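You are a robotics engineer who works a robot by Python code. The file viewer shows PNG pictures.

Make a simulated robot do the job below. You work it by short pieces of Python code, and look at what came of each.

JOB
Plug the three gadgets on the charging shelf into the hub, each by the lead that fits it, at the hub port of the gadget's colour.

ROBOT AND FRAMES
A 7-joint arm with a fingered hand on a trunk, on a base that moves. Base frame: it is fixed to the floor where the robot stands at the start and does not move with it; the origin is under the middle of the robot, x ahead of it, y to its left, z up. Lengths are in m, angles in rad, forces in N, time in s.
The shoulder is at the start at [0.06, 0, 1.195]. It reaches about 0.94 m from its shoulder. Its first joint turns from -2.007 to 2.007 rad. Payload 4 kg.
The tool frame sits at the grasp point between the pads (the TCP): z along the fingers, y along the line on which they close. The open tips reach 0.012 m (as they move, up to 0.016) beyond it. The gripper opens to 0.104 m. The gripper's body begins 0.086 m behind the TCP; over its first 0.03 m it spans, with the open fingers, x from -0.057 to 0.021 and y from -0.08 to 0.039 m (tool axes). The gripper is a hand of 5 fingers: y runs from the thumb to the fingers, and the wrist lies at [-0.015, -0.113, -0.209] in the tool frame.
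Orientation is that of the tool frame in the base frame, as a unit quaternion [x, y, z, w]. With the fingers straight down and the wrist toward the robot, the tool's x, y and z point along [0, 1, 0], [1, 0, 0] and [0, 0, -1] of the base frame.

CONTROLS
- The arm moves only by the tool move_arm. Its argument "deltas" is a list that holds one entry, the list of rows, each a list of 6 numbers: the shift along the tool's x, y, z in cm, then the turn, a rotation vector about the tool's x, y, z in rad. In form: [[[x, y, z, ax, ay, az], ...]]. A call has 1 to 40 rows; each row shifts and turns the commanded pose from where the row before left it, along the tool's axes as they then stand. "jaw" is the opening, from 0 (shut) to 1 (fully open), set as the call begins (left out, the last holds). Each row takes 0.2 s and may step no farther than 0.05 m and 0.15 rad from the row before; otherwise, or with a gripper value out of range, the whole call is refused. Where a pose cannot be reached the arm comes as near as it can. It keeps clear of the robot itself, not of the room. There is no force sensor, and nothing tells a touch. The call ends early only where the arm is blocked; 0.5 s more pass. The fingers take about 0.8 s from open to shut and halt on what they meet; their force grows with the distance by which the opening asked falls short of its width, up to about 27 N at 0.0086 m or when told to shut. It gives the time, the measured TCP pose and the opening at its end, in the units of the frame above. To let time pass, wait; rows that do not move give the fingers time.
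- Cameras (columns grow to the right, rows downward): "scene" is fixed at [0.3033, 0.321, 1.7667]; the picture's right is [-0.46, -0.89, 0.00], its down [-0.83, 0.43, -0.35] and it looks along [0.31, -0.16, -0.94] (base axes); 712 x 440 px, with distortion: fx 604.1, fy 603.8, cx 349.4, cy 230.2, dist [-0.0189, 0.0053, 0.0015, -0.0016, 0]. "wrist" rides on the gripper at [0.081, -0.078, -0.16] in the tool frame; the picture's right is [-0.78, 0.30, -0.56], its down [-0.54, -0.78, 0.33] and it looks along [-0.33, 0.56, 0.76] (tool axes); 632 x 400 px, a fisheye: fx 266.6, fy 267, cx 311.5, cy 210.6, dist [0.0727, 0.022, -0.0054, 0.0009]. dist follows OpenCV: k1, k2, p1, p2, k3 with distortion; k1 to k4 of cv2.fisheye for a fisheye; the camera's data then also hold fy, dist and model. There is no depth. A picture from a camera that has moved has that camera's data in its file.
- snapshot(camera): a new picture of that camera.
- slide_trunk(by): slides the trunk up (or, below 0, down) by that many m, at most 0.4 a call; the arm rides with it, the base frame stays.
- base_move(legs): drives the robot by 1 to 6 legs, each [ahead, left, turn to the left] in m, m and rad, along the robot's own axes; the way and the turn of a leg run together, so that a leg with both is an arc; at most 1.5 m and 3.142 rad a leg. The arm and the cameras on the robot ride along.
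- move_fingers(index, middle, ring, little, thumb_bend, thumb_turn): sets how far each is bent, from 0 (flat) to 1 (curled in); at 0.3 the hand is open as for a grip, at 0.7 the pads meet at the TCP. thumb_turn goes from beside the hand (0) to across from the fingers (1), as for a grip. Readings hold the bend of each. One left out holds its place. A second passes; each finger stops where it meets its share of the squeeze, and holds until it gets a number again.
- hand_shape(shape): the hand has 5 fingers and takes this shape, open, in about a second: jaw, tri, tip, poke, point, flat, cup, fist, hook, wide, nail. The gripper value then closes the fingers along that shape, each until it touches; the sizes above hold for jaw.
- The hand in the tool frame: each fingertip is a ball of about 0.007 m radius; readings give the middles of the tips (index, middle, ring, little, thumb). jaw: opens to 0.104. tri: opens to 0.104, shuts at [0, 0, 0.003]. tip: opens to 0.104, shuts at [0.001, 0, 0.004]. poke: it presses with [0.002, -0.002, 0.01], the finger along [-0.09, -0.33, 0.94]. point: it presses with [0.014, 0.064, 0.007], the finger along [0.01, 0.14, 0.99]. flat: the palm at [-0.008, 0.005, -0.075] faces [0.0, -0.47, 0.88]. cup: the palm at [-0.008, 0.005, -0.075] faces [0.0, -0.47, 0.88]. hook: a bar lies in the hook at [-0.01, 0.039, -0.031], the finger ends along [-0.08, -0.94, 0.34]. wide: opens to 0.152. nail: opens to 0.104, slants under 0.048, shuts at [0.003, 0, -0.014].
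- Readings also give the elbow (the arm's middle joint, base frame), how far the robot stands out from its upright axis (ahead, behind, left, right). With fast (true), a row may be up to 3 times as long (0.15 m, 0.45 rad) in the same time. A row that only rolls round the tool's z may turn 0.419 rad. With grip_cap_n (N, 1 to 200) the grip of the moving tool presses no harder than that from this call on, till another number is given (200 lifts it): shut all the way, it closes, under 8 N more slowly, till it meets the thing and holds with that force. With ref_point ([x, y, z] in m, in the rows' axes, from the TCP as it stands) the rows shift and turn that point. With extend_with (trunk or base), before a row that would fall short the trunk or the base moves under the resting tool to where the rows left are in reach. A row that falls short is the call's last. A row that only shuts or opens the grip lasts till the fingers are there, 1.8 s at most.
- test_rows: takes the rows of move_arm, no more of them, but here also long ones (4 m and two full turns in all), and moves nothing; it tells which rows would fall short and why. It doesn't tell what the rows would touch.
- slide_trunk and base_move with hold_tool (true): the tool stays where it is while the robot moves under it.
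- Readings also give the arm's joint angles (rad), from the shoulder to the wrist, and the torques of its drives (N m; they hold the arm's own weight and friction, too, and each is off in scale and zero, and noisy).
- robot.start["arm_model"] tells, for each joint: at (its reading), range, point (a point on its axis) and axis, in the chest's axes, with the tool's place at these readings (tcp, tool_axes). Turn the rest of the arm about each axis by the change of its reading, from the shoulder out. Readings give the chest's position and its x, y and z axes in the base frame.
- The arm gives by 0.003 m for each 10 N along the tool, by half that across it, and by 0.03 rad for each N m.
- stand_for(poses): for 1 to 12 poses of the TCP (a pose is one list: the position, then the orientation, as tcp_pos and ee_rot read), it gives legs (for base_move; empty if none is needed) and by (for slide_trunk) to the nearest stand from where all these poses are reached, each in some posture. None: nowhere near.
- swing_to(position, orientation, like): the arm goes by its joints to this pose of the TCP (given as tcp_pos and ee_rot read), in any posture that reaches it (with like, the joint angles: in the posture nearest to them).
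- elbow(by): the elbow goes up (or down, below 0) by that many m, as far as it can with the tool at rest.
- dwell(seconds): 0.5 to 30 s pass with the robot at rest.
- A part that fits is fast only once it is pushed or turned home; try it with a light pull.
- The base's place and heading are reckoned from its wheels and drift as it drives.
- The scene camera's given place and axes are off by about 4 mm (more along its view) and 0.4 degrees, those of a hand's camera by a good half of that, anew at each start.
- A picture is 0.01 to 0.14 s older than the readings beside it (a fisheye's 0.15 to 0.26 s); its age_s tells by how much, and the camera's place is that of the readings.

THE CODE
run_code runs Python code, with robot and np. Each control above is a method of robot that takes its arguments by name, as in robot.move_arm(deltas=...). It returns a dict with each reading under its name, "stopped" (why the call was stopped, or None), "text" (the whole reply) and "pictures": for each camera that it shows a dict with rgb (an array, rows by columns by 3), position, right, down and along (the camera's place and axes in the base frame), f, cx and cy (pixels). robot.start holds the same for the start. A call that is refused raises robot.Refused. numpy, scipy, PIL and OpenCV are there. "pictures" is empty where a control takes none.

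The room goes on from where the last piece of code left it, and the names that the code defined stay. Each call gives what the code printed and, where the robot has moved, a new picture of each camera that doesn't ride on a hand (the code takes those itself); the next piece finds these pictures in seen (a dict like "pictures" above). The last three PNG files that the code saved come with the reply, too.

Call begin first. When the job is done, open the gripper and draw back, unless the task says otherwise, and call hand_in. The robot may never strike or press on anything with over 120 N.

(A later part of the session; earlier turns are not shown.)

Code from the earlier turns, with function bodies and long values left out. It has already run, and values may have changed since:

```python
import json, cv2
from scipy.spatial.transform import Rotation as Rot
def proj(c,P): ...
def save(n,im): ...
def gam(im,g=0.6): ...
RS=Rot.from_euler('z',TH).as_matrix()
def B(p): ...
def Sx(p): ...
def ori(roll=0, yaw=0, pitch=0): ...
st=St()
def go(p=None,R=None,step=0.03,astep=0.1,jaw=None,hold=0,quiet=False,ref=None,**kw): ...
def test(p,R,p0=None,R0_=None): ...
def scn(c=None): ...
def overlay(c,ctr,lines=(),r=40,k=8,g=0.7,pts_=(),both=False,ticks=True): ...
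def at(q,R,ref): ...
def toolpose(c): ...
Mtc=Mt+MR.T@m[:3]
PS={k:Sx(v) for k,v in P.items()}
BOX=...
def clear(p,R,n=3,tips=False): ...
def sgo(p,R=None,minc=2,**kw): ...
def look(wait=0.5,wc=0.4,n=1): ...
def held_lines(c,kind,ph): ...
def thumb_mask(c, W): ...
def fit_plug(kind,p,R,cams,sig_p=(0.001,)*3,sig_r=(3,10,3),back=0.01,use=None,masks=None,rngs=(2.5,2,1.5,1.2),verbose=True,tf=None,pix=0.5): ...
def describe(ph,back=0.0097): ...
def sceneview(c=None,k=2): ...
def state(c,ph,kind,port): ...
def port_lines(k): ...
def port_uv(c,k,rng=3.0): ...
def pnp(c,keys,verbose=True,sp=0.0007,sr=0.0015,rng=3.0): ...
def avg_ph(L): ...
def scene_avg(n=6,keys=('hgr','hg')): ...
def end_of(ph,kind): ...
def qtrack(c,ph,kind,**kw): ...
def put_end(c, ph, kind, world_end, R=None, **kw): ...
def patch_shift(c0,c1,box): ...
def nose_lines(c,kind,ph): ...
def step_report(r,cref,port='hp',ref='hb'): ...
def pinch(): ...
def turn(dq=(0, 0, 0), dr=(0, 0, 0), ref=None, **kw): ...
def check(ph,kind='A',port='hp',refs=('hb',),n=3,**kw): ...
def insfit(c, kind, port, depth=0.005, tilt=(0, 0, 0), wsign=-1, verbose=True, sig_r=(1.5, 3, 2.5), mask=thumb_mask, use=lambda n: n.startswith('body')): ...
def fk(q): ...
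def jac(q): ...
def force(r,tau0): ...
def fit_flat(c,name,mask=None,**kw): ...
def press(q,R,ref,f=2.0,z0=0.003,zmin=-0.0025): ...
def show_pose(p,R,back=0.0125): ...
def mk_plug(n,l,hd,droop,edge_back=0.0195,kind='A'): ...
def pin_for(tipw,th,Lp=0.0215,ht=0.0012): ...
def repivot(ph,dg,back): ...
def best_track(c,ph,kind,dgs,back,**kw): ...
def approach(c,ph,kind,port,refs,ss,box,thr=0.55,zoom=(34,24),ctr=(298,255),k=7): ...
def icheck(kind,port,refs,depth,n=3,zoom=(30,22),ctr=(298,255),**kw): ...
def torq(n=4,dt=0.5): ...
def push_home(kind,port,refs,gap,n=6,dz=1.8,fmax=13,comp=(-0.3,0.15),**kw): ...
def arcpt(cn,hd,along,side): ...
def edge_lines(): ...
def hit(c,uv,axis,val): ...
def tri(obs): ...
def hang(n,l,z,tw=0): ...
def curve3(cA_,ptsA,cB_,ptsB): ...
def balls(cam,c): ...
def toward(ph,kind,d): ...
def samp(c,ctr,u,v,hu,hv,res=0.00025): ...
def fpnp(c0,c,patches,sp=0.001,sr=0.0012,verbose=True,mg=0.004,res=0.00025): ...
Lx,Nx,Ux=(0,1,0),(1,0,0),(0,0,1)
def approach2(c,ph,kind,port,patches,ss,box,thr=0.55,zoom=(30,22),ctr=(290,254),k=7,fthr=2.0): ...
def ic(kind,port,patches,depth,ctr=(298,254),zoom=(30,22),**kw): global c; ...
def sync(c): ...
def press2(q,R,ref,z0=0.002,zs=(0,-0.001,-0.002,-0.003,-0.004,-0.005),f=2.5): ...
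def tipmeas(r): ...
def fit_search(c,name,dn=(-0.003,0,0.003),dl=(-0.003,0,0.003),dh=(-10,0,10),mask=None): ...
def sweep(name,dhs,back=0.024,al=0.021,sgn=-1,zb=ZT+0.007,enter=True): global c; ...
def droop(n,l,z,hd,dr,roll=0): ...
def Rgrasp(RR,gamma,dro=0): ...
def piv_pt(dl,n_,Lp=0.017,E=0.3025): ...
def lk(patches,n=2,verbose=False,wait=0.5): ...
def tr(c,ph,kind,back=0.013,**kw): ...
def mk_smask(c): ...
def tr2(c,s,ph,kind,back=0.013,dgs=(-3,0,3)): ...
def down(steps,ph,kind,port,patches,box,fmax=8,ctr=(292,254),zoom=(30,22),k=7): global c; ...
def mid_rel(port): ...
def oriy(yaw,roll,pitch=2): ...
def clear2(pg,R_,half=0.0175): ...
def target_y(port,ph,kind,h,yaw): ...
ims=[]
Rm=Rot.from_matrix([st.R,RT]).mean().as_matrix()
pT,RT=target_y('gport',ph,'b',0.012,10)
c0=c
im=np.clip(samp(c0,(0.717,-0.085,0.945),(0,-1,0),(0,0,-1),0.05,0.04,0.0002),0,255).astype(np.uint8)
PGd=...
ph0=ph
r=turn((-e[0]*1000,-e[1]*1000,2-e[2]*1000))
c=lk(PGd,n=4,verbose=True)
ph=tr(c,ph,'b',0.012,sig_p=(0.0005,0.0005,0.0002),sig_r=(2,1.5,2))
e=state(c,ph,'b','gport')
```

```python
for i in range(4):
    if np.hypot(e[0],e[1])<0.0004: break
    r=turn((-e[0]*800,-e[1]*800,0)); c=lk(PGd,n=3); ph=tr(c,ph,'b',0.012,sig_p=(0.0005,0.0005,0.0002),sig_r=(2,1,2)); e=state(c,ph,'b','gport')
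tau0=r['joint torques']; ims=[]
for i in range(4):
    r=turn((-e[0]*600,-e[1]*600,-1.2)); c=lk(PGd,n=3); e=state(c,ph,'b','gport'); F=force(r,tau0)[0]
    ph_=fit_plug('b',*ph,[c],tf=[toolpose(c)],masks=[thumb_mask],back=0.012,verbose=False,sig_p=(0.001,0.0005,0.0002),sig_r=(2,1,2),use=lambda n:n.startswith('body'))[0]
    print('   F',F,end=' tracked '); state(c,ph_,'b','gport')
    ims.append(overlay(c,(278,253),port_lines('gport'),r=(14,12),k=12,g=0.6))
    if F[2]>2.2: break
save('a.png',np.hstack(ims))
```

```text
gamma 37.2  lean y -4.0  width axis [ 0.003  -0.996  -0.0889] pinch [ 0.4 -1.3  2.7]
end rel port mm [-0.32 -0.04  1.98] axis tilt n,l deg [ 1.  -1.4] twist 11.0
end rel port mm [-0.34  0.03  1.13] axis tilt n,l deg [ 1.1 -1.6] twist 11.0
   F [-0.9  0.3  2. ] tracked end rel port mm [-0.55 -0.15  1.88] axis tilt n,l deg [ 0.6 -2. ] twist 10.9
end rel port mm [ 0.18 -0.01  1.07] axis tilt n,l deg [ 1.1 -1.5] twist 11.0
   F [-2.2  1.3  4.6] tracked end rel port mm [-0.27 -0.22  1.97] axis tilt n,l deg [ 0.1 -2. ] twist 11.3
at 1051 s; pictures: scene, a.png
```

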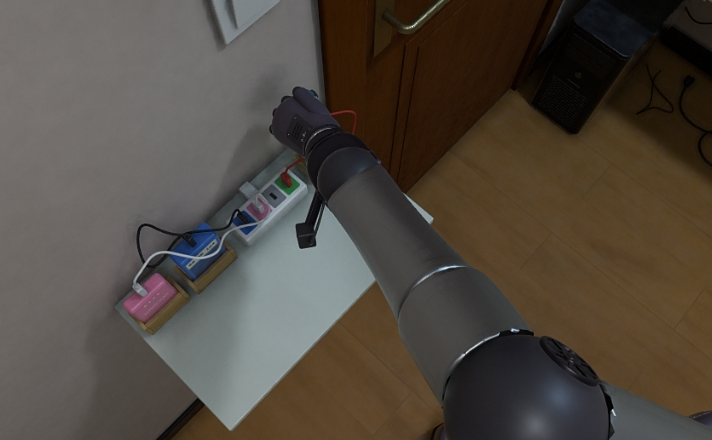

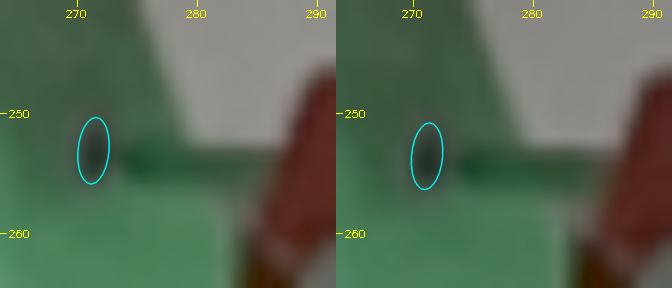

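```python
r=turn((0,0,4),step=0.002)
v=RS.T@st.R@(Mtc-end_of(ph,'b')); v/=np.linalg.norm(v); print(v)
c=lk(PGd,n=3); ph=tr(c,ph,'b',0.012,sig_p=(0.001,0.0005,0.0002),sig_r=(2,1,2)); e=state(c,ph,'b','gport')
ph=toward(ph,'b',-0.0019/v[2]*0.9); describe(ph,0.012); e=state(c,ph,'b','gport')
def centre(h,n=4):
    global c,ph,e,r
    for i in range(n):
        if np.hypot(e[0],e[1])<0.0004 and abs(e[2]-h)<0.0008: break
        r=turn((-e[0]*850,-e[1]*850,(h-e[2])*850)); c=lk(PGd,n=3); ph=tr(c,ph,'b',0.012,sig_p=(0.0005,0.0005,0.0001),sig_r=(2,0.5,2)); e=state(c,ph,'b','gport')
centre(0.0018)
def probe(n=4,fmax=2.2):
    global c,e,r,tau0
    tau0=r['joint torques']; ims=[]
    for i in range(n):
        r=turn((-e[0]*500,-e[1]*500,-1.2)); c=lk(PGd,n=3); e=state(c,ph,'b','gport'); F=force(r,tau0)[0]
        ph_=fit_plug('b',*ph,[c],tf=[toolpose(c)],masks=[thumb_mask],back=0.012,verbose=False,sig_p=(0.001,0.0005,0.0002),sig_r=(2,1,2),use=lambda n:n.startswith('body'))[0]
        print('   F',F,end=' tracked '); state(c,ph_,'b','gport')
        ims.append(overlay(c,(278,253),port_lines('gport'),r=(14,12),k=12,g=0.6))
        if F[2]>fmax: break
    save('a.png',np.hstack(ims))
probe()
```

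```text
[-0.5912  0.656   0.4693]
gamma 37.1  lean y -2.5  width axis [ 0.0131 -0.9979 -0.0638] pinch [ 0.8 -1.2  3.1]
end rel port mm [0.78 0.   2.74] axis tilt n,l deg [ 2.4 -1.3] twist 11.5
gamma 37.1  lean y -2.5  width axis [ 0.0131 -0.9979 -0.0638] pinch [-0.3  0.2  6.3]
end rel port mm [ 2.94 -2.39  1.05] axis tilt n,l deg [ 2.4 -1.3] twist 11.5
gamma 37.1  lean y -7.1  width axis [-0.0378 -0.9912 -0.1269] pinch [-0.3  0.7  6.3]
end rel port mm [-1.55 -0.58  1.23] axis tilt n,l deg [-2.1 -2.3] twist 11.5
gamma 37.1  lean y -4.3  width axis [-0.0085 -0.9962 -0.0867] pinch [-0.5  0.6  6.1]
end rel port mm [0.84 0.58 2.58] axis tilt n,l deg [ 0.7 -1.6] twist 11.6
gamma 37.1  lean y -3.8  width axis [-0.0029 -0.9967 -0.0815] pinch [-0.5  0.5  6.1]
end rel port mm [0.14 0.21 1.3 ] axis tilt n,l deg [ 1.1 -1.5] twist 11.6
end rel port mm [ 0.09 -0.58  0.28] axis tilt n,l deg [ 1.1 -1.6] twist 11.6
   F [-0.2  0.2 -0.2] tracked end rel port mm [-0.22 -0.67  0.63] axis tilt n,l deg [ 0.6 -1.7] twist 11.8
end rel port mm [ 0.37 -0.31 -0.94] axis tilt n,l deg [ 1.1 -1.5] twist 11.6
   F [ 0.6 -0.4 -1.3] tracked end rel port mm [ 0.01 -0.41 -0.54] axis tilt n,l deg [ 0.5 -1.7] twist 11.8
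end rel port mm [ 0.23  0.36 -1.75] axis tilt n,l deg [ 1.1 -1.5] twist 11.6
   F [ 0.  -0.1 -0.1] tracked end rel port mm [-0.16  0.25 -1.31] axis tilt n,l deg [ 0.4 -1.8] twist 11.5
end rel port mm [-0.21 -0.46 -2.89] axis tilt n,l deg [ 1.2 -1.5] twist 11.6
   F [ 1.5 -0.2  0.1] tracked end rel port mm [-0.33 -0.52 -2.25] axis tilt n,l deg [ 1.  -1.6] twist 11.7
at 1062 s; pictures: scene, a.png
```

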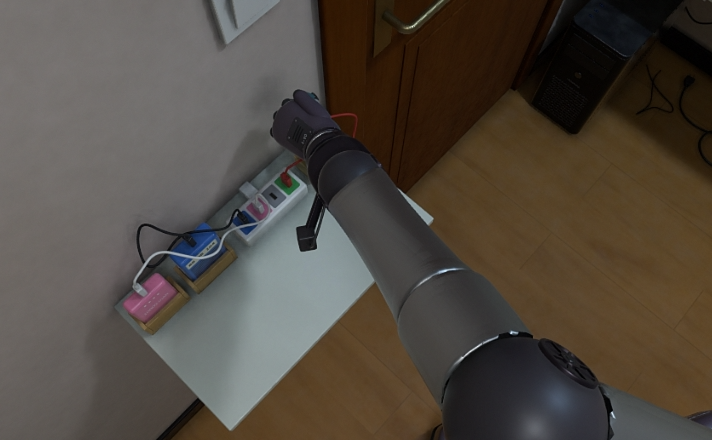

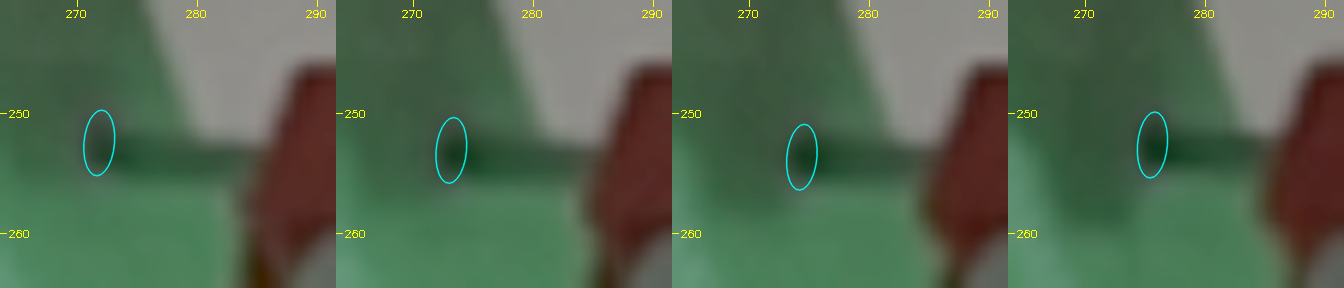

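```python
ims=[]; gap=0.013-0.0023; m0=mid_rel('gport'); print(m0)
for i in range(7):
    m_=mid_rel('gport'); d=(np.clip(0.6*(m0[0]+0.3-m_[0]),-0.8,0.8),np.clip(0.6*(m0[1]-m_[1]),-0.8,0.8),-1.5)
    turn(d); gap,im=ic('b','gport',PGd,0.013-gap+0.0008,sig_r=(4,3,2.5),ctr=(298,254),tilt=(0,0,11)); ims.append(im)
    if force(st.last,tau0)[0][2]>5.5: break
save('a.png',np.vstack([ims[0],ims[-1]]))
```

```text
[-2.7729  2.7692 23.6713]
gap mm 9.83 depth 3.17 tilt n,l [0.7 0.3] twist 12.8 score 32.4
   balls [[8.8, 5.5, 23.1], [-12.3, -0.4, 22.3]] tool-cmd [ 0.9 -0.3 -0.5] F [-0.4  0.8  3.1]
gap mm 9.18 depth 3.82 tilt n,l [2.  0.7] twist 13.4 score 28.6
   balls [[7.6, 5.3, 21.4], [-13.2, -0.0, 21.4]] tool-cmd [ 1.6 -0.4  0.2] F [1.4 0.2 2.9]
gap mm 8.63 depth 4.37 tilt n,l [0.2 0.8] twist 13.8 score 30.3
   balls [[8.2, 5.6, 20.3], [-12.8, -2.3, 20.7]] tool-cmd [ 2.1 -0.2  0.6] F [ 2.5 -0.1  4.4]
gap mm 6.87 depth 6.13 tilt n,l [-0.8 -2.6] twist 11.3 score 27.8
   balls [[9.4, 6.3, 18.4], [-12.3, 1.2, 18.6]] tool-cmd [1.9 0.2 0.5] F [ 1.6 -0.9  4.2]
gap mm 6.78 depth 6.22 tilt n,l [-0.6 -1.1] twist 12.2 score 27.2
   balls [[9.8, 5.3, 17.9], [-11.3, -1.4, 18.6]] tool-cmd [ 2.9 -0.3  1.5] F [ 1.6 -0.3  4.9]
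gap mm 6.50 depth 6.50 tilt n,l [-0.1 -1.4] twist 12.1 score 29.0
   balls [[9.7, 4.9, 17.2], [-12.6, -0.7, 17.5]] tool-cmd [ 3.2 -0.7  2.3] F [ 3.  -1.4  7.4]
at 1069 s; pictures: scene, a.png
```

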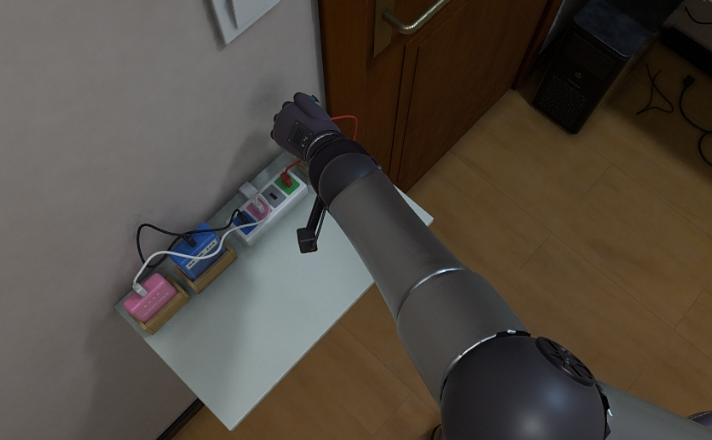

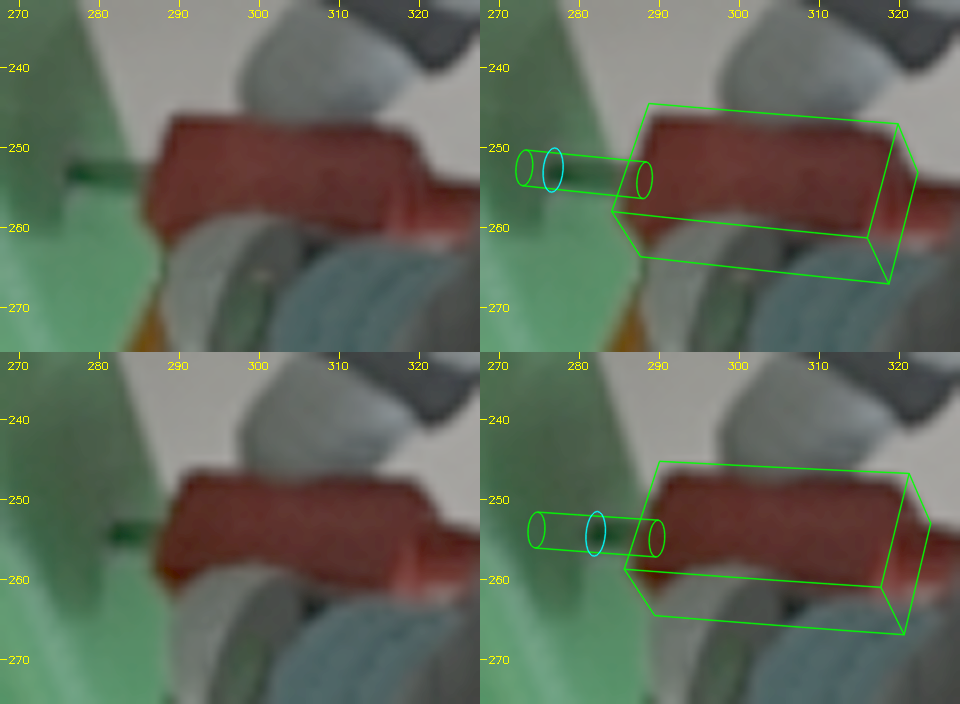

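```python
r=turn((1.0,0,2.5)); print(force(r,tau0)[0])
r=turn(jaw=0.22,hold=4)
r=turn((0,0,5.5),step=0.003)
gap,im0=ic('b','gport',PGd,0.013-gap,sig_r=(4,3,2.5),ctr=(292,254),tilt=(0,0,11))
m_=mid_rel('gport'); print(m_); r=turn((-0.6-m_[0],1.2-m_[1],23.5-m_[2]))
r=turn(jaw=0,grip_cap_n=4,hold=8); r=turn(jaw=0,grip_cap_n=13,hold=3); print(r['opening'],r['fingertips'][0],r['fingertips'][4])
gap,im=ic('b','gport',PGd,0.013-gap,sig_r=(4,3,2.5),ctr=(292,254),tilt=(0,0,11))
save('a.png',np.vstack([im0,im]))
```

```text
[ 4.5 -1.8  3.4]
gap mm 7.04 depth 5.96 tilt n,l [ 2.1 -0.8] twist 13.6 score 45.2
   balls [[16.6, 6.1, 21.7], [-20.7, -3.1, 20.0]] tool-cmd [ 1.5 -1.1 -2.2] F [ 1.9 -0.6 -2.1]
[-2.0533  1.4908 20.8807]
0.0089 [0.0018, 0.012, 0.0036] [0.0, -0.0111, 0.0032]
gap mm 7.01 depth 5.99 tilt n,l [-1.1 -1.9] twist 11.2 score 34.3
   balls [[11.4, 6.2, 23.9], [-10.7, -0.6, 23.5]] tool-cmd [ 1.8 -0.6 -2.1] F [ 1.4 -0.4 -1.9]
at 1079 s; pictures: scene, a.png
```

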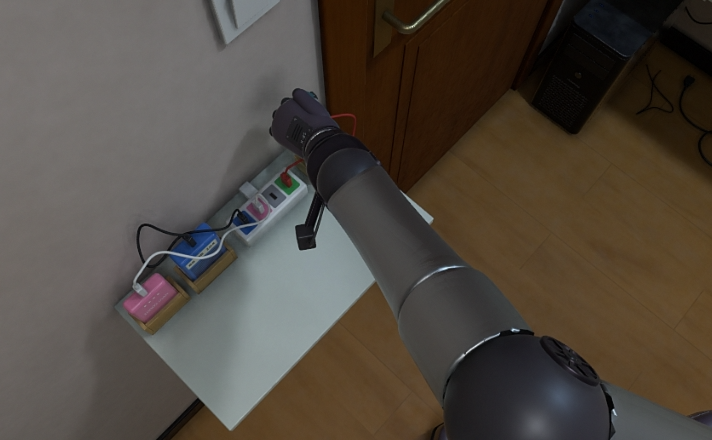

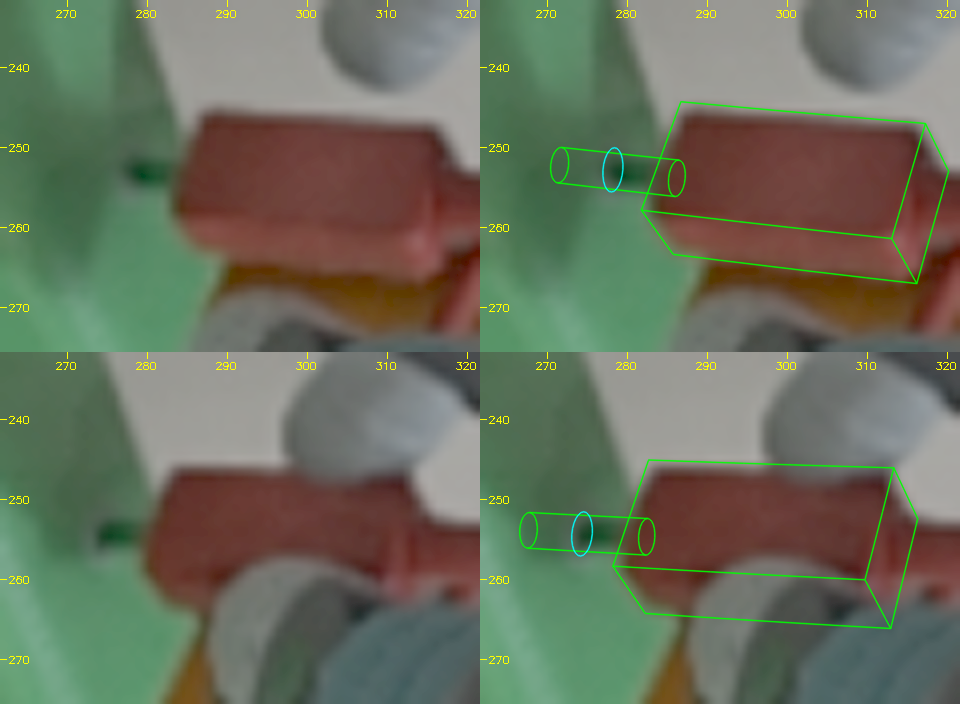

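```python
r=turn(jaw=0.22,hold=4); r=turn((-0.3,-2.2,0))
c=lk(PGd,n=3); print(mid_rel('gport'))
r=turn(jaw=0,grip_cap_n=4,hold=8); r=turn(jaw=0,grip_cap_n=13,hold=3); print(r['opening'],r['fingertips'][0],r['fingertips'][4])
gap,im=ic('b','gport',PGd,0.013-gap,sig_r=(4,3,2.5),ctr=(292,254),tilt=(0,0,11)); ims=[im]
for i in range(8):
    m_=mid_rel('gport'); d=(np.clip(0.7*(-0.5-m_[0]),-1,0.8),np.clip(0.5*(0.6-m_[1]),-0.7,0.7),-1.7)
    turn(d); gap,im=ic('b','gport',PGd,min(0.013-gap+0.0008,0.0125),sig_r=(4,3,2.5),ctr=(295,254),tilt=(0,0,11)); ims.append(im)
    if force(st.last,tau0)[0][2]>13: break
save('a.png',np.vstack([ims[0],ims[-1]]))
```

```text
[-0.1575 -0.019  23.5372]
0.0062 [0.0072, 0.0089, 0.0045] [-0.0003, -0.0123, 0.0026]
gap mm 6.72 depth 6.28 tilt n,l [-2.3 -1.5] twist 13.7 score 30.7
   balls [[9.4, 7.5, 21.1], [-10.4, -2.4, 25.5]] tool-cmd [ 3.6  0.  -0.6] F [ 4.3 -0.9  0.1]
gap mm 6.58 depth 6.42 tilt n,l [3.2 1.7] twist 10.1 score 33.8
   balls [[9.7, 0.9, 23.8], [-12.8, -2.2, 21.6]] tool-cmd [ 2.  -1.2 -0.8] F [ 0.5 -0.4  3.2]
gap mm 5.99 depth 7.01 tilt n,l [-0.1 -1.7] twist 13.4 score 33.4
   balls [[10.7, 4.4, 19.0], [-10.6, -2.2, 22.2]] tool-cmd [ 2.9 -1.5  0.5] F [ 1.9 -0.6  4.4]
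gap mm 4.48 depth 8.52 tilt n,l [3.2 3.1] twist 10.8 score 29.5
   balls [[8.4, 6.1, 14.5], [-12.4, -2.0, 18.3]] tool-cmd [ 2.8 -1.2 -0.8] F [ 4.1 -1.8  6.5]
gap mm 4.58 depth 8.42 tilt n,l [2.  1.1] twist 8.7 score 29.2
   balls [[10.5, 1.3, 19.1], [-11.5, -0.9, 17.8]] tool-cmd [ 1.1 -0.6  0.5] F [-1.5 -0.   5.1]
gap mm 2.78 depth 10.22 tilt n,l [2.7 3. ] twist 9.1 score 27.2
   balls [[9.0, 0.6, 15.6], [-11.4, -3.2, 14.8]] tool-cmd [ 2.  -1.1 -2. ] F [1.8 0.2 1.5]
gap mm 2.89 depth 10.11 tilt n,l [2.7 1.8] twist 8.6 score 22.9
   balls [[10.9, 1.5, 13.9], [-10.1, -1.7, 12.2]] tool-cmd [ 1.7 -1.5 -0.9] F [ 0.1 -0.5  2.5]
gap mm 1.62 depth 11.38 tilt n,l [1.  1.8] twist 10.8 score 16.8
   balls [[6.2, 1.6, 12.2], [-12.4, 1.1, 10.3]] tool-cmd [ 0.7 -1.1 -1. ] F [-0.  -1.1  1.5]
gap mm 1.44 depth 11.56 tilt n,l [-0.2  0.7] twist 9.3 score 18.7
   balls [[8.6, 3.2, 11.4], [-10.4, -0.5, 10.4]] tool-cmd [ 1.1  0.  -0.5] F [-0.9  1.   3.2]
at 1098 s; pictures: scene, a.png
```

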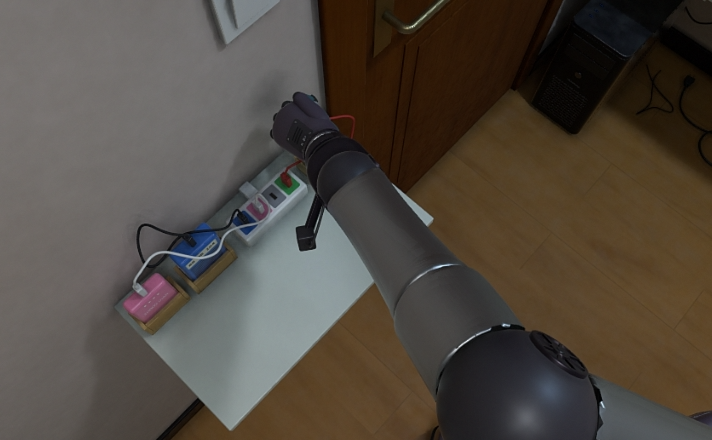

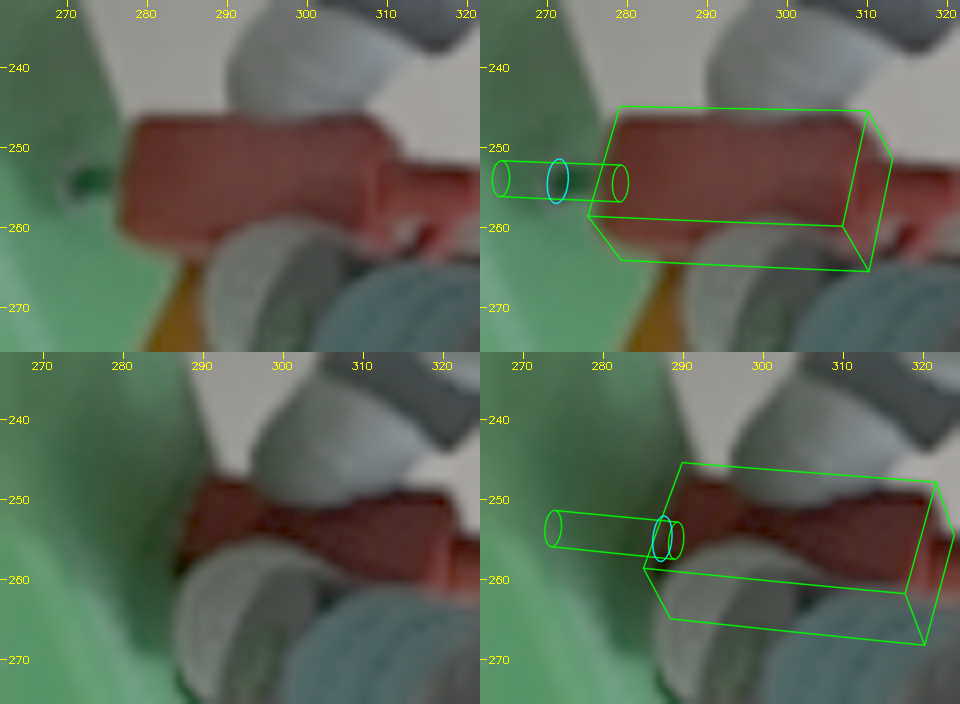

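```python
r=turn(jaw=0.22,hold=5); r=turn((0,-0.8,7),step=0.003); print(r['opening'],r['fingertips'][0],r['fingertips'][4])
gap,im=ic('b','gport',PGd,0.013-gap,sig_r=(6,3,2.5),ctr=(292,254),tilt=(0,0,11)); print(mid_rel('gport'))
save('a.png',im)
```

```text
0.0253 [-0.0002, 0.0171, 0.004] [0.0013, -0.0196, 0.0037]
gap mm 1.71 depth 11.29 tilt n,l [1.1 0.2] twist 10.9 score 47.0
   balls [[18.0, 2.0, 18.9], [-17.8, -5.7, 15.4]] tool-cmd [ 1.5 -1.2 -1.7] F [ 2.4 -0.6 -2.6]
[ 0.0932 -1.8524 17.1797]
at 1102 s; pictures: scene, a.png
```

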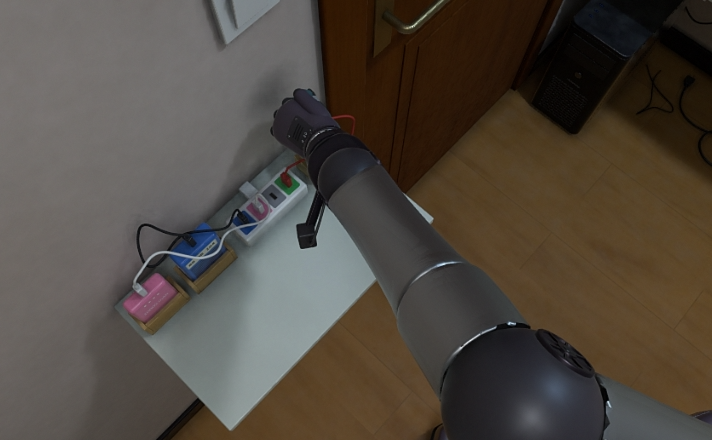

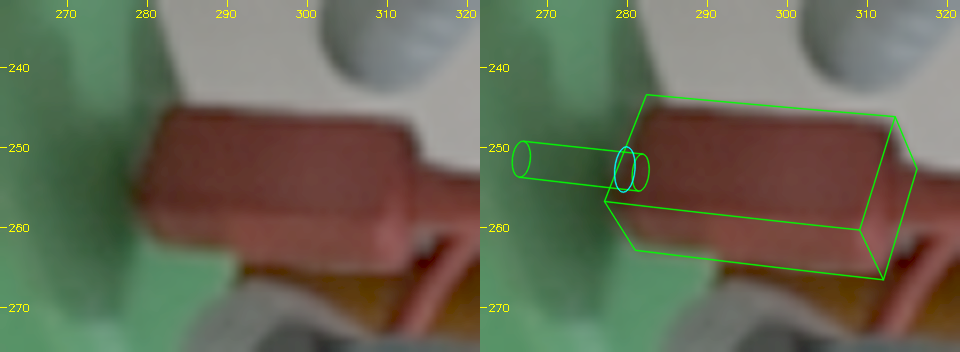

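```python
r=turn((0,0.9,2.0)); c=lk(PGd,n=3); print(mid_rel('gport'))
r=turn(jaw=0,grip_cap_n=4,hold=8); r=turn(jaw=0,grip_cap_n=10,hold=3); print(r['opening'],r['fingertips'][0],r['fingertips'][4])
gap,im=ic('b','gport',PGd,0.013-gap,sig_r=(4,3,2.5),ctr=(292,254),tilt=(0,0,11)); ims=[im]
for i in range(8):
    m_=mid_rel('gport'); d=(np.clip(0.6*(0-m_[0]),-0.7,0.7),np.clip(0.4*(-0.3-m_[1]),-0.5,0.5),-1.7)
    turn(d); gap,im=ic('b','gport',PGd,min(0.013-gap+0.0006,0.0127),sig_r=(4,3,2.5),ctr=(295,254),tilt=(0,0,11)); ims.append(im)
    if force(st.last,tau0)[0][2]>11.5 or min(c['tips'][0][2],1)*0+mid_rel('gport')[2]<11: break
save('a.png',np.vstack([ims[0],ims[-1]]))
```

```text
[-0.4036 -1.3372 18.6456]
0.0094 [0.0007, 0.0111, 0.0034] [0.0001, -0.0124, 0.0023]
gap mm 1.48 depth 11.52 tilt n,l [0.8 1.1] twist 11.8 score 35.2
   balls [[11.1, 2.8, 20.3], [-11.7, -2.8, 19.6]] tool-cmd [ 0.7 -0.8 -1.9] F [ 2.  -0.3 -1.1]
gap mm 1.65 depth 11.35 tilt n,l [0.1 0.3] twist 12.0 score 34.9
   balls [[11.8, 2.7, 19.5], [-11.0, -2.9, 18.9]] tool-cmd [ 1.2 -0.8 -0.9] F [-0.2  0.2  1.5]
gap mm 1.76 depth 11.24 tilt n,l [0.4 0.3] twist 11.5 score 34.1
   balls [[12.0, 2.3, 18.9], [-10.2, -4.3, 18.5]] tool-cmd [ 1.6 -1.1  0.2] F [-0.2  0.5  4.2]
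gap mm 1.74 depth 11.26 tilt n,l [-0.3  0.2] twist 13.2 score 37.5
   balls [[11.8, 2.7, 18.6], [-10.8, -4.2, 19.7]] tool-cmd [ 2.  -1.   1.6] F [-0.3 -0.   5.7]
gap mm 0.91 depth 12.09 tilt n,l [-0.3 -0.5] twist 12.8 score 37.1
   balls [[11.8, 3.0, 17.8], [-10.8, -3.9, 18.9]] tool-cmd [ 2.2 -0.9  2.4] F [-0.1 -0.2  7.1]
gap mm 0.88 depth 12.12 tilt n,l [ 0.4 -0.8] twist 12.1 score 37.2
   balls [[11.7, 3.0, 17.4], [-10.8, -3.9, 18.5]] tool-cmd [ 2.5 -0.9  3.8] F [-0.8 -0.2  9.2]
gap mm 0.72 depth 12.28 tilt n,l [ 0.2 -0.3] twist 13.2 score 35.1
   balls [[11.3, 3.4, 16.9], [-11.3, -3.4, 18.0]] tool-cmd [ 2.3 -0.6  4.9] F [ 0.6 -1.5  9.9]
gap mm 0.77 depth 12.23 tilt n,l [ 0.1 -0. ] twist 13.6 score 32.8
   balls [[11.2, 3.1, 15.2], [-11.4, -3.7, 16.2]] tool-cmd [ 2.2 -0.8  4.9] F [-1.3 -0.8 11.6]
at 1115 s; pictures: scene, a.png
```

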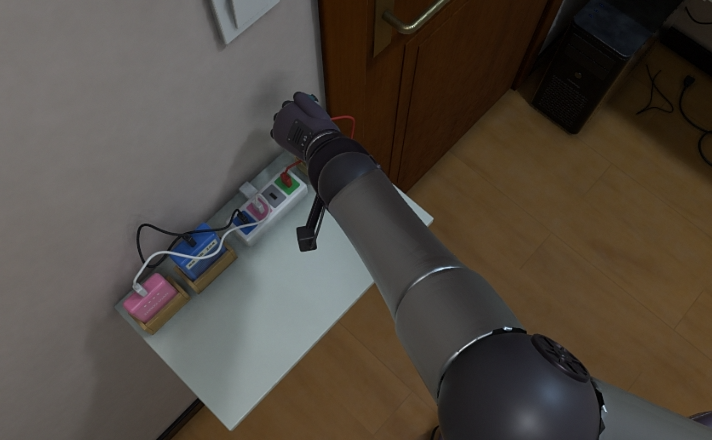

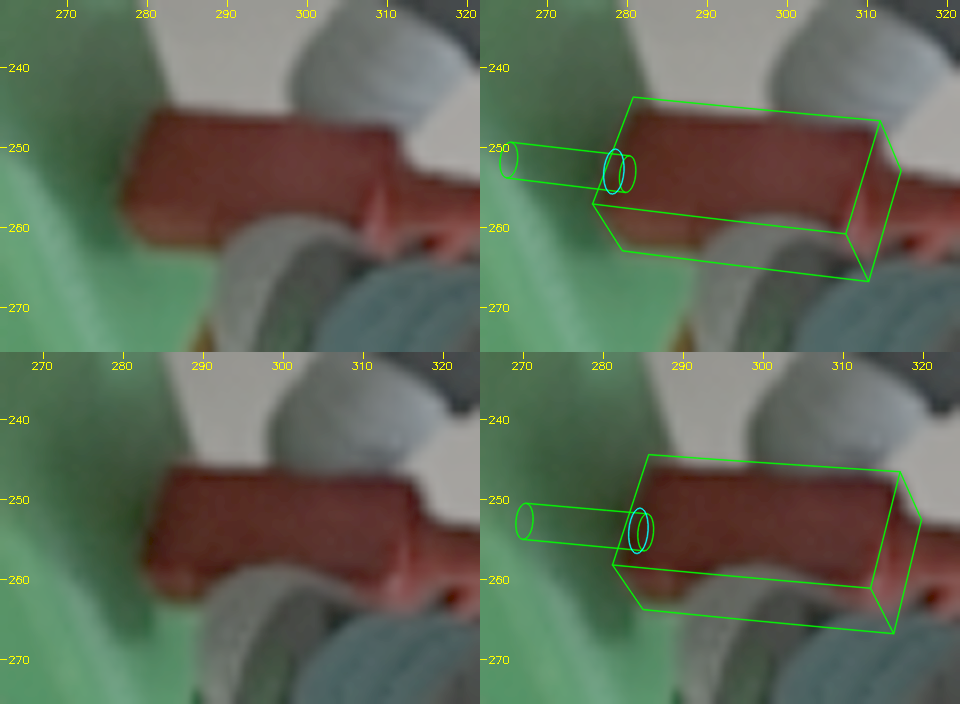

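```python
r=turn(jaw=0,grip_cap_n=13,hold=1); ims=[]
for i in range(4):
    m_=mid_rel('gport'); d=(np.clip(0.6*(0-m_[0]),-0.7,0.7),np.clip(0.4*(-0.3-m_[1]),-0.5,0.5),-1.7)
    turn(d); gap,im=ic('b','gport',PGd,min(0.013-gap+0.0004,0.0127),sig_r=(4,3,2.5),ctr=(295,254),tilt=(0,0,12)); ims.append(im)
    if force(st.last,tau0)[0][2]>15 or mid_rel('gport')[2]<11: break
save('a.png',np.vstack([ims[0],ims[-1]]))
```

```text
gap mm 0.75 depth 12.25 tilt n,l [ 0.4 -0.3] twist 13.5 score 28.2
   balls [[11.3, 3.1, 14.6], [-10.2, -1.9, 14.8]] tool-cmd [ 2.3 -0.8  6. ] F [-2.1 -0.4 12.9]
gap mm 0.86 depth 12.14 tilt n,l [ 0.5 -0.3] twist 13.6 score 26.0
   balls [[10.7, 3.4, 14.1], [-10.8, -1.7, 14.2]] tool-cmd [ 2.  -0.2  7.2] F [ 0.6 -0.6 12.6]
gap mm 0.51 depth 12.49 tilt n,l [ 0.1 -0.3] twist 14.1 score 25.4
   balls [[11.0, 2.7, 11.9], [-10.6, -2.3, 12.1]] tool-cmd [ 2.2 -0.4  6.7] F [-1.6  0.8 14.2]
gap mm 0.59 depth 12.41 tilt n,l [-0.  -0.5] twist 13.8 score 26.3
   balls [[10.8, 2.7, 10.2], [-10.7, -2.3, 10.4]] tool-cmd [ 2.2 -0.2  6.7] F [ 0.1  0.4 13.7]
at 1120 s; pictures: scene, a.png
```

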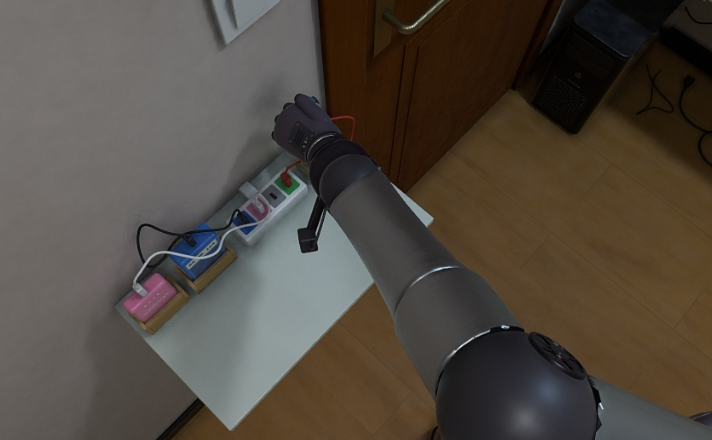

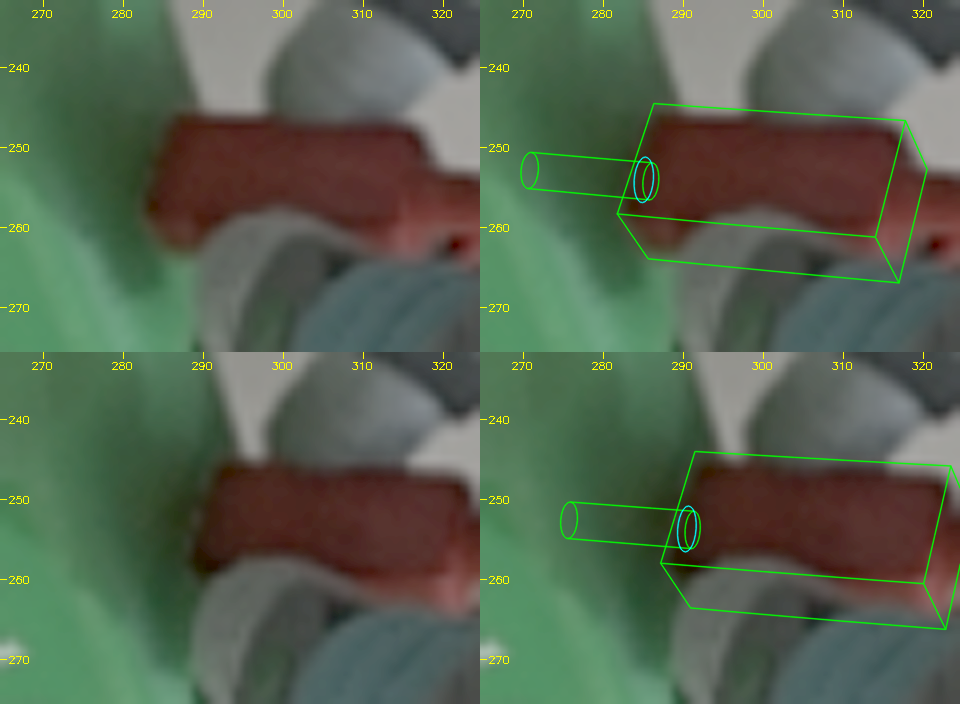

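```python
r=turn(jaw=0,grip_cap_n=9,hold=1)
r=turn((0.8,0,7.5),step=0.0015); gap,im0=ic('b','gport',PGd,0.0124,sig_r=(4,3,2.5),ctr=(295,254),tilt=(0,0,12))
r=turn((0,0,2.0)); gap,im0=ic('b','gport',PGd,0.0124,sig_r=(4,3,2.5),ctr=(295,254),tilt=(0,0,12))
r=turn((0,0,-1.0)); r=turn(jaw=0.25,hold=5)
r=turn((0,6,12),step=0.004)
gap,im=ic('b','gport',PGd,0.0124,sig_r=(4,3,2.5),ctr=(285,254),tilt=(0,0,12))
save('a.png',np.vstack([im0,im]))
r=turn((0,20,25),step=0.008)
BOX['gplug']=(0.727,0.742,-0.091,-0.079,0.972,1.01)
c=look(); save('b.png',gam(c['rgb'],0.7))
```

```text
gap mm 0.53 depth 12.47 tilt n,l [0.1 0.3] twist 13.7 score 26.1
   balls [[11.0, 2.3, 11.1], [-10.8, -1.3, 8.7]] tool-cmd [ 1.6 -0.6  0.2] F [ 3.3 -0.7  1.6]
gap mm 0.35 depth 12.65 tilt n,l [0.2 0.4] twist 13.3 score 25.2
   balls [[11.1, 2.1, 11.1], [-10.8, -2.5, 9.3]] tool-cmd [ 1.6 -0.7 -1.7] F [2.1 0.4 0.3]
gap mm 0.51 depth 12.49 tilt n,l [0.5 0.8] twist 14.3 score 48.2
   balls [[18.7, 10.4, 21.4], [-19.9, 1.3, 19.0]] tool-cmd [ 1.4 -0.2 -2.6] F [ 1.9 -0.4 -1.8]
at 1131 s; pictures: scene, a.png, b.png
```

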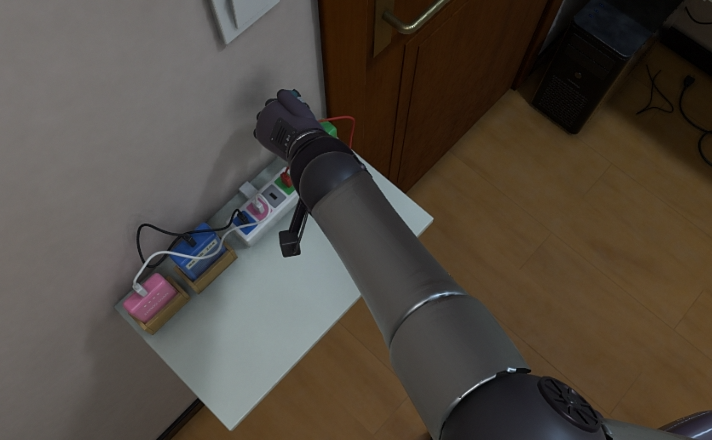

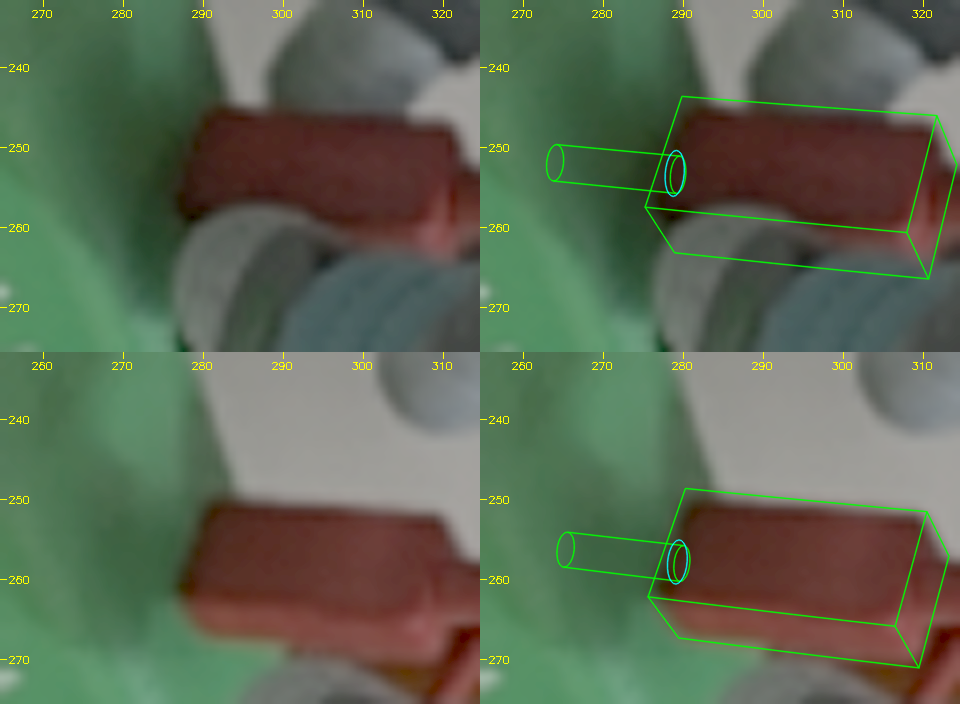

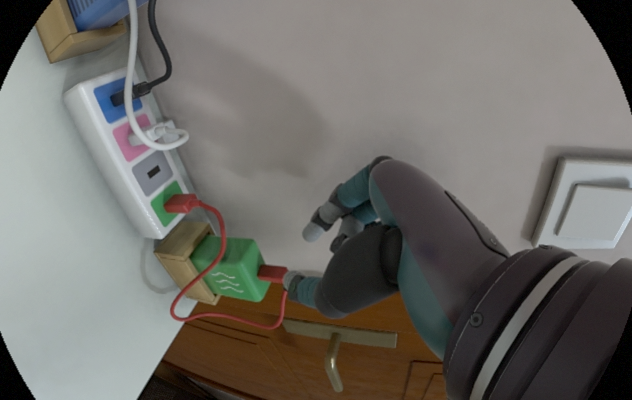

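```python
sgo(Sx(st.p)+[-0.07,0.03,0.03],step=0.012,quiet=True)
c=look(n=1,wc=0.0); sync(c)
BOX['cables']=(0.69,0.794,-0.15,0.27,0.88,1.05)
Rv=oriy(90,-105,pitch=0)
for nm,cam in (('g',[0.59,-0.085,0.974]),('b',[0.59,0.161,0.9905]),('p',[0.59,0.25,0.979]),('h',[0.52,0.03,0.915])):
    p=at(cam,Rv,Mtc); print(nm,p,clear(p,Rv,n=2),test(p,Rv)[:300].replace('\n',' | '))
print(st.last['joint angles'],st.last['elbow'])
```

```text
sync [-0.2 -0.6  1.5] [ 0.44 -0.03  0.01]
g [ 0.7241 -0.0048  1.091 ] [(13.5, 'tmcp', 'cables'), (14.4, 'iprox', 'cables')] every row is in reach | fingertips at the last pose, as now bent (base frame): [[0.684, 0.254, 1.093], [0.642, 0.214, 1.088], [0.632, 0.207, 1.101], [0.624, 0.203, 1.11], [0.696, 0.215, 1.092]]
b [0.7241 0.2412 1.1075] [(28.8, 'tmcp', 'cables'), (29.2, 'iprox', 'cables')] every row is in reach | fingertips at the last pose, as now bent (base frame): [[0.603, 0.486, 1.11], [0.561, 0.446, 1.105], [0.551, 0.439, 1.118], [0.543, 0.435, 1.127], [0.616, 0.447, 1.108]]
p [0.7241 0.3302 1.096 ] [(21.4, 'tmcp', 'cables'), (40.1, 'tbase', 'cables')] every row is in reach | fingertips at the last pose, as now bent (base frame): [[0.573, 0.57, 1.098], [0.532, 0.53, 1.093], [0.521, 0.523, 1.107], [0.514, 0.52, 1.116], [0.586, 0.531, 1.097]]
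h [0.6541 0.1102 1.032 ] [(3.5, 'cam', 'shelf'), (34.1, 'idip', 'cables')] every row is in reach | fingertips at the last pose, as now bent (base frame): [[0.58, 0.34, 1.034], [0.538, 0.3, 1.029], [0.528, 0.293, 1.042], [0.52, 0.289, 1.051], [0.593, 0.301, 1.032]]
[-1.11, 0.871, -0.864, 1.709, 0.419, -0.009, -0.489] [0.1782, 0.2419, 1.4195]
at 1133 s; pictures: scene
```

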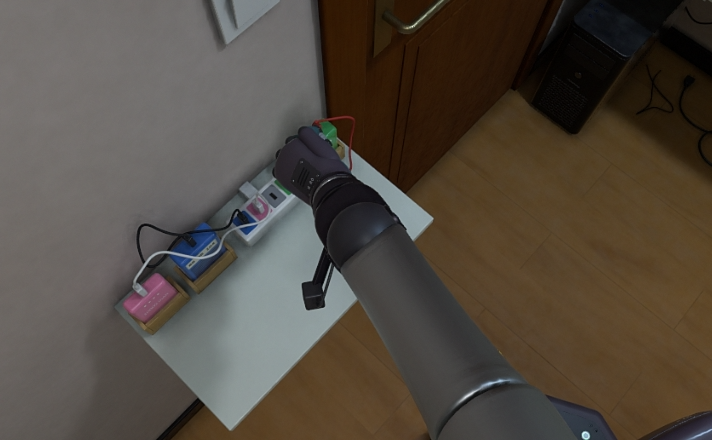

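```python
sgo([0.62,0.03,1.12],step=0.015,quiet=True,minc=-50)
r=sgo([0.63,0.0,1.12],Rv,step=0.015,astep=0.08); print(r['elbow'])
def side(c,port,hl=0.022,lo=0.012,hi=0.03,res=0.00012):
    ctr=PS[port]+[0,0,(hi-lo)/2]; im=np.clip(samp(c,ctr,(0,-1,0),(0,0,-1),hl,(hi+lo)/2,res),0,255).astype(np.uint8); im=np.ascontiguousarray(gam(im,0.7))
    for k in range(0,5): y=int((hi-k*0.001)/res); cv2.line(im,(0,y),(14 if k==0 else 7,y),(255,255,0),1)
    return im
views={}
for port,cam in (('gport',[0.585,-0.085,0.9745]),('bport',[0.59,0.161,0.991]),('pport',[0.59,0.25,0.9795])):
    p=at(cam,Rv,Mtc); sgo(p+[-0.0,0,0.015],Rv,step=0.012,quiet=True); r=sgo(p,Rv,step=0.005,quiet=True)
    c=look(n=6,wc=0.2); views[port]=c; print(port,Sx(c['position'])-PS[port],proj(c,B(PS[port])))
save('a.png',np.hstack([side(views[k],k) for k in views])); save('b.png',gam(views['bport']['rgb'],0.7))
```

```text
tcp [0.632  0.0003 1.1209] err mm [2.  0.3 0.9] rot err [ 0.13  0.07 -0.14] open 0.0263 q [-0.911, 1.337, -1.026, 1.944, -0.066, -2.002, -0.71] 
[0.2709, 0.2698, 1.2775]
gport [-0.1488  0.0003  0.0032] [ 67.2428 264.2664]
bport [-0.1448  0.0001  0.003 ] [ 67.7381 263.9697]
pport [-0.145   0.0006  0.0022] [ 68.7786 265.5104]
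at 1154 s; pictures: scene, a.png, b.png
```

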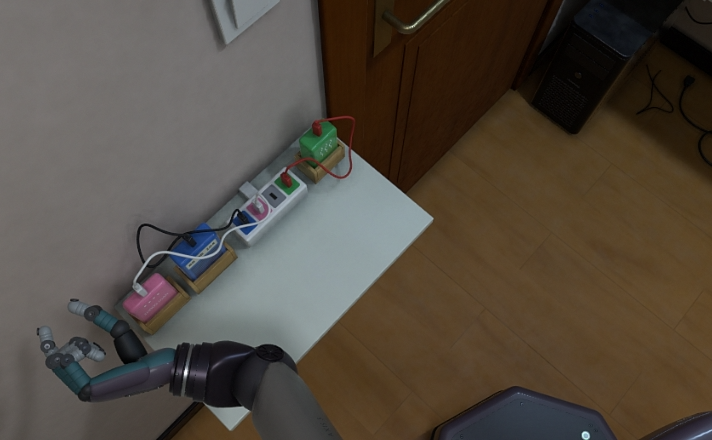

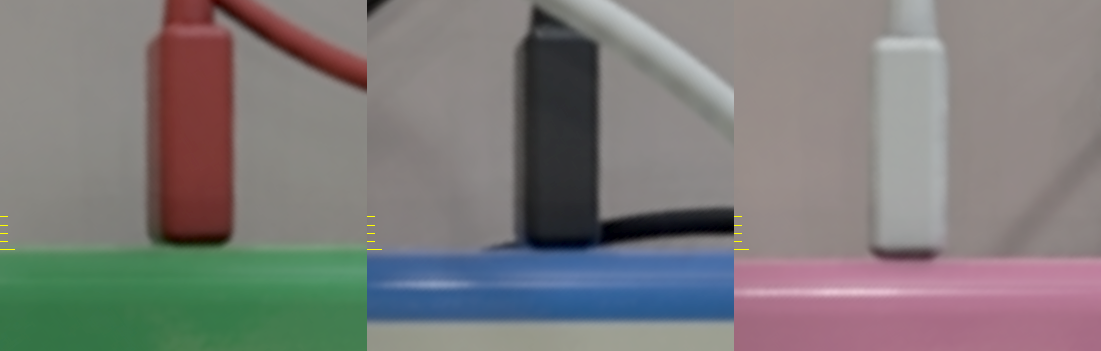

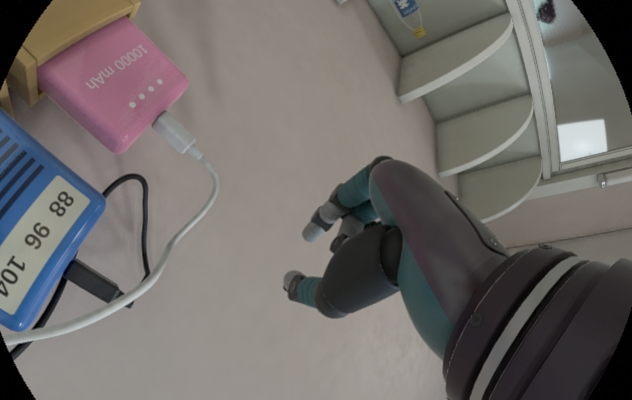

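```python
p=at([0.50,0.033,0.9165],Rv,Mtc); print(p,clear(p,Rv,n=3))
sgo([0.64,0.30,1.11],Rv,step=0.012,quiet=True)
sgo(p+[0,0,0.06],Rv,step=0.012,quiet=True); r=sgo(p,Rv,step=0.006)
c=look(n=8,wc=0.2); print(Sx(c['position'])-PS['hp'])
im=np.clip(samp(c,(0.7343,0.033,0.922),(0,-1,0),(0,0,-1),0.07,0.025,0.00012),0,255).astype(np.uint8); save('a.png',gam(im,0.8)); save('b.png',gam(c['rgb'],0.7))
```

```text
[0.6341 0.1132 1.0335] [(19.0, 'cam', 'shelf'), (54.1, 'idip', 'cables'), (61.4, 'tip_', 'cables')]
tcp [0.6358 0.113  1.033 ] err mm [ 1.7 -0.2 -0.5] rot err [ 0.13  0.07 -0.14] open 0.0263 q [-1.121, 1.478, -0.836, 1.847, 0.178, -1.833, -0.864] 
[-0.2336 -0.0151  0.0044]
at 1163 s; pictures: scene, a.png, b.png
```

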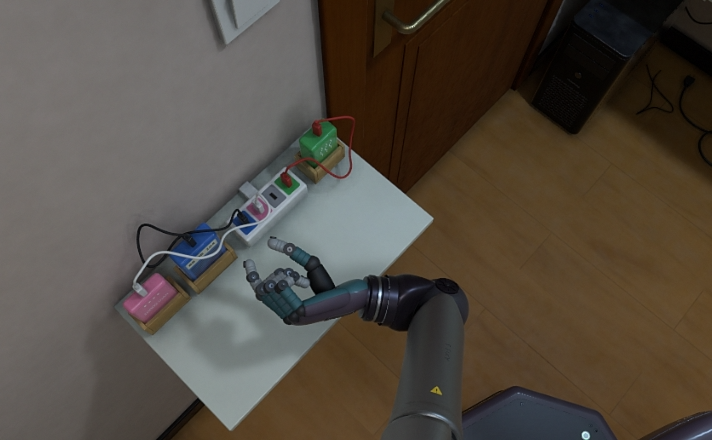

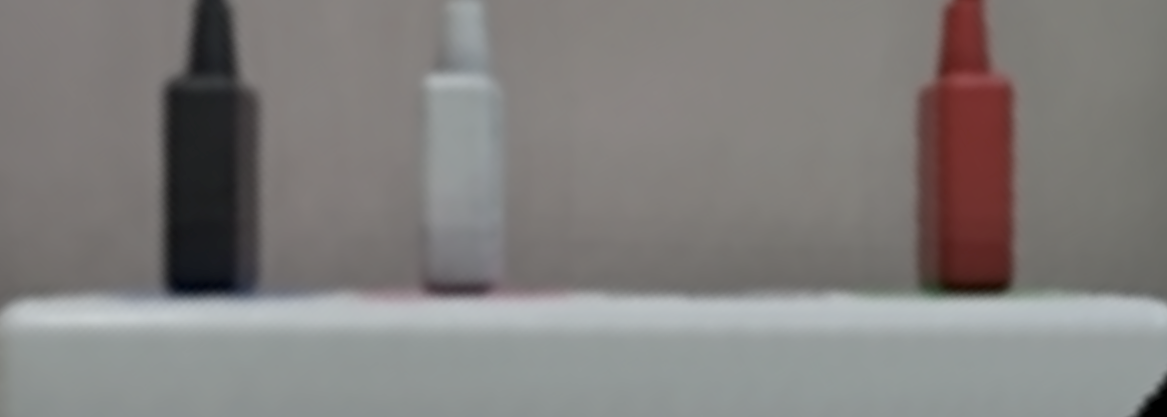

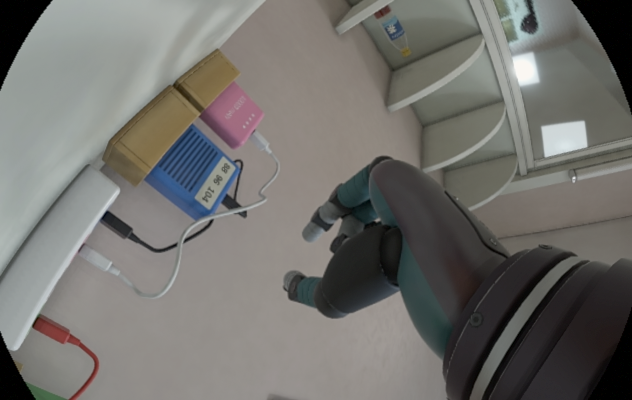

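```python
sgo(Sx(st.p)+[-0.04,0,0.08],step=0.015,quiet=True)
Rf=ori(pitch=15); print(test([0.47,0.05,1.10],Rf)[:60])
sgo([0.55,0.08,1.11],oriy(40,-40,pitch=8),step=0.015,astep=0.08,quiet=True)
sgo([0.44,0.0,1.10],Rf,step=0.015,astep=0.08,quiet=True)
st.last=robot.hand_shape(shape='jaw'); r=go(jaw=1.0,hold=4,grip_cap_n=200)
robot.dwell(seconds=5)
s=scene_avg(4,keys=('hgr',)); s0=scn(robot.start['pictures']['scene'])
save('a.png',np.hstack([overlay(x,(275,215),r=(180,200),k=2,g=.8,ticks=False) for x in (s0,s)]))
c=look(n=2); save('b.png',gam(c['rgb'],0.7))
```

```text
every row is in reach
fingertips at the last pose, as now be
tcp [ 0.4408 -0.002   1.0993] err mm [ 0.8 -2.  -0.7] rot err [-0.26  0.04  0.31] open 0.1023 q [-1.316, -0.01, -0.969, 2.461, 0.068, -0.223, -0.072] 
scene offset px [0.1 0. ]
at 1180 s; pictures: scene, a.png, b.png
```

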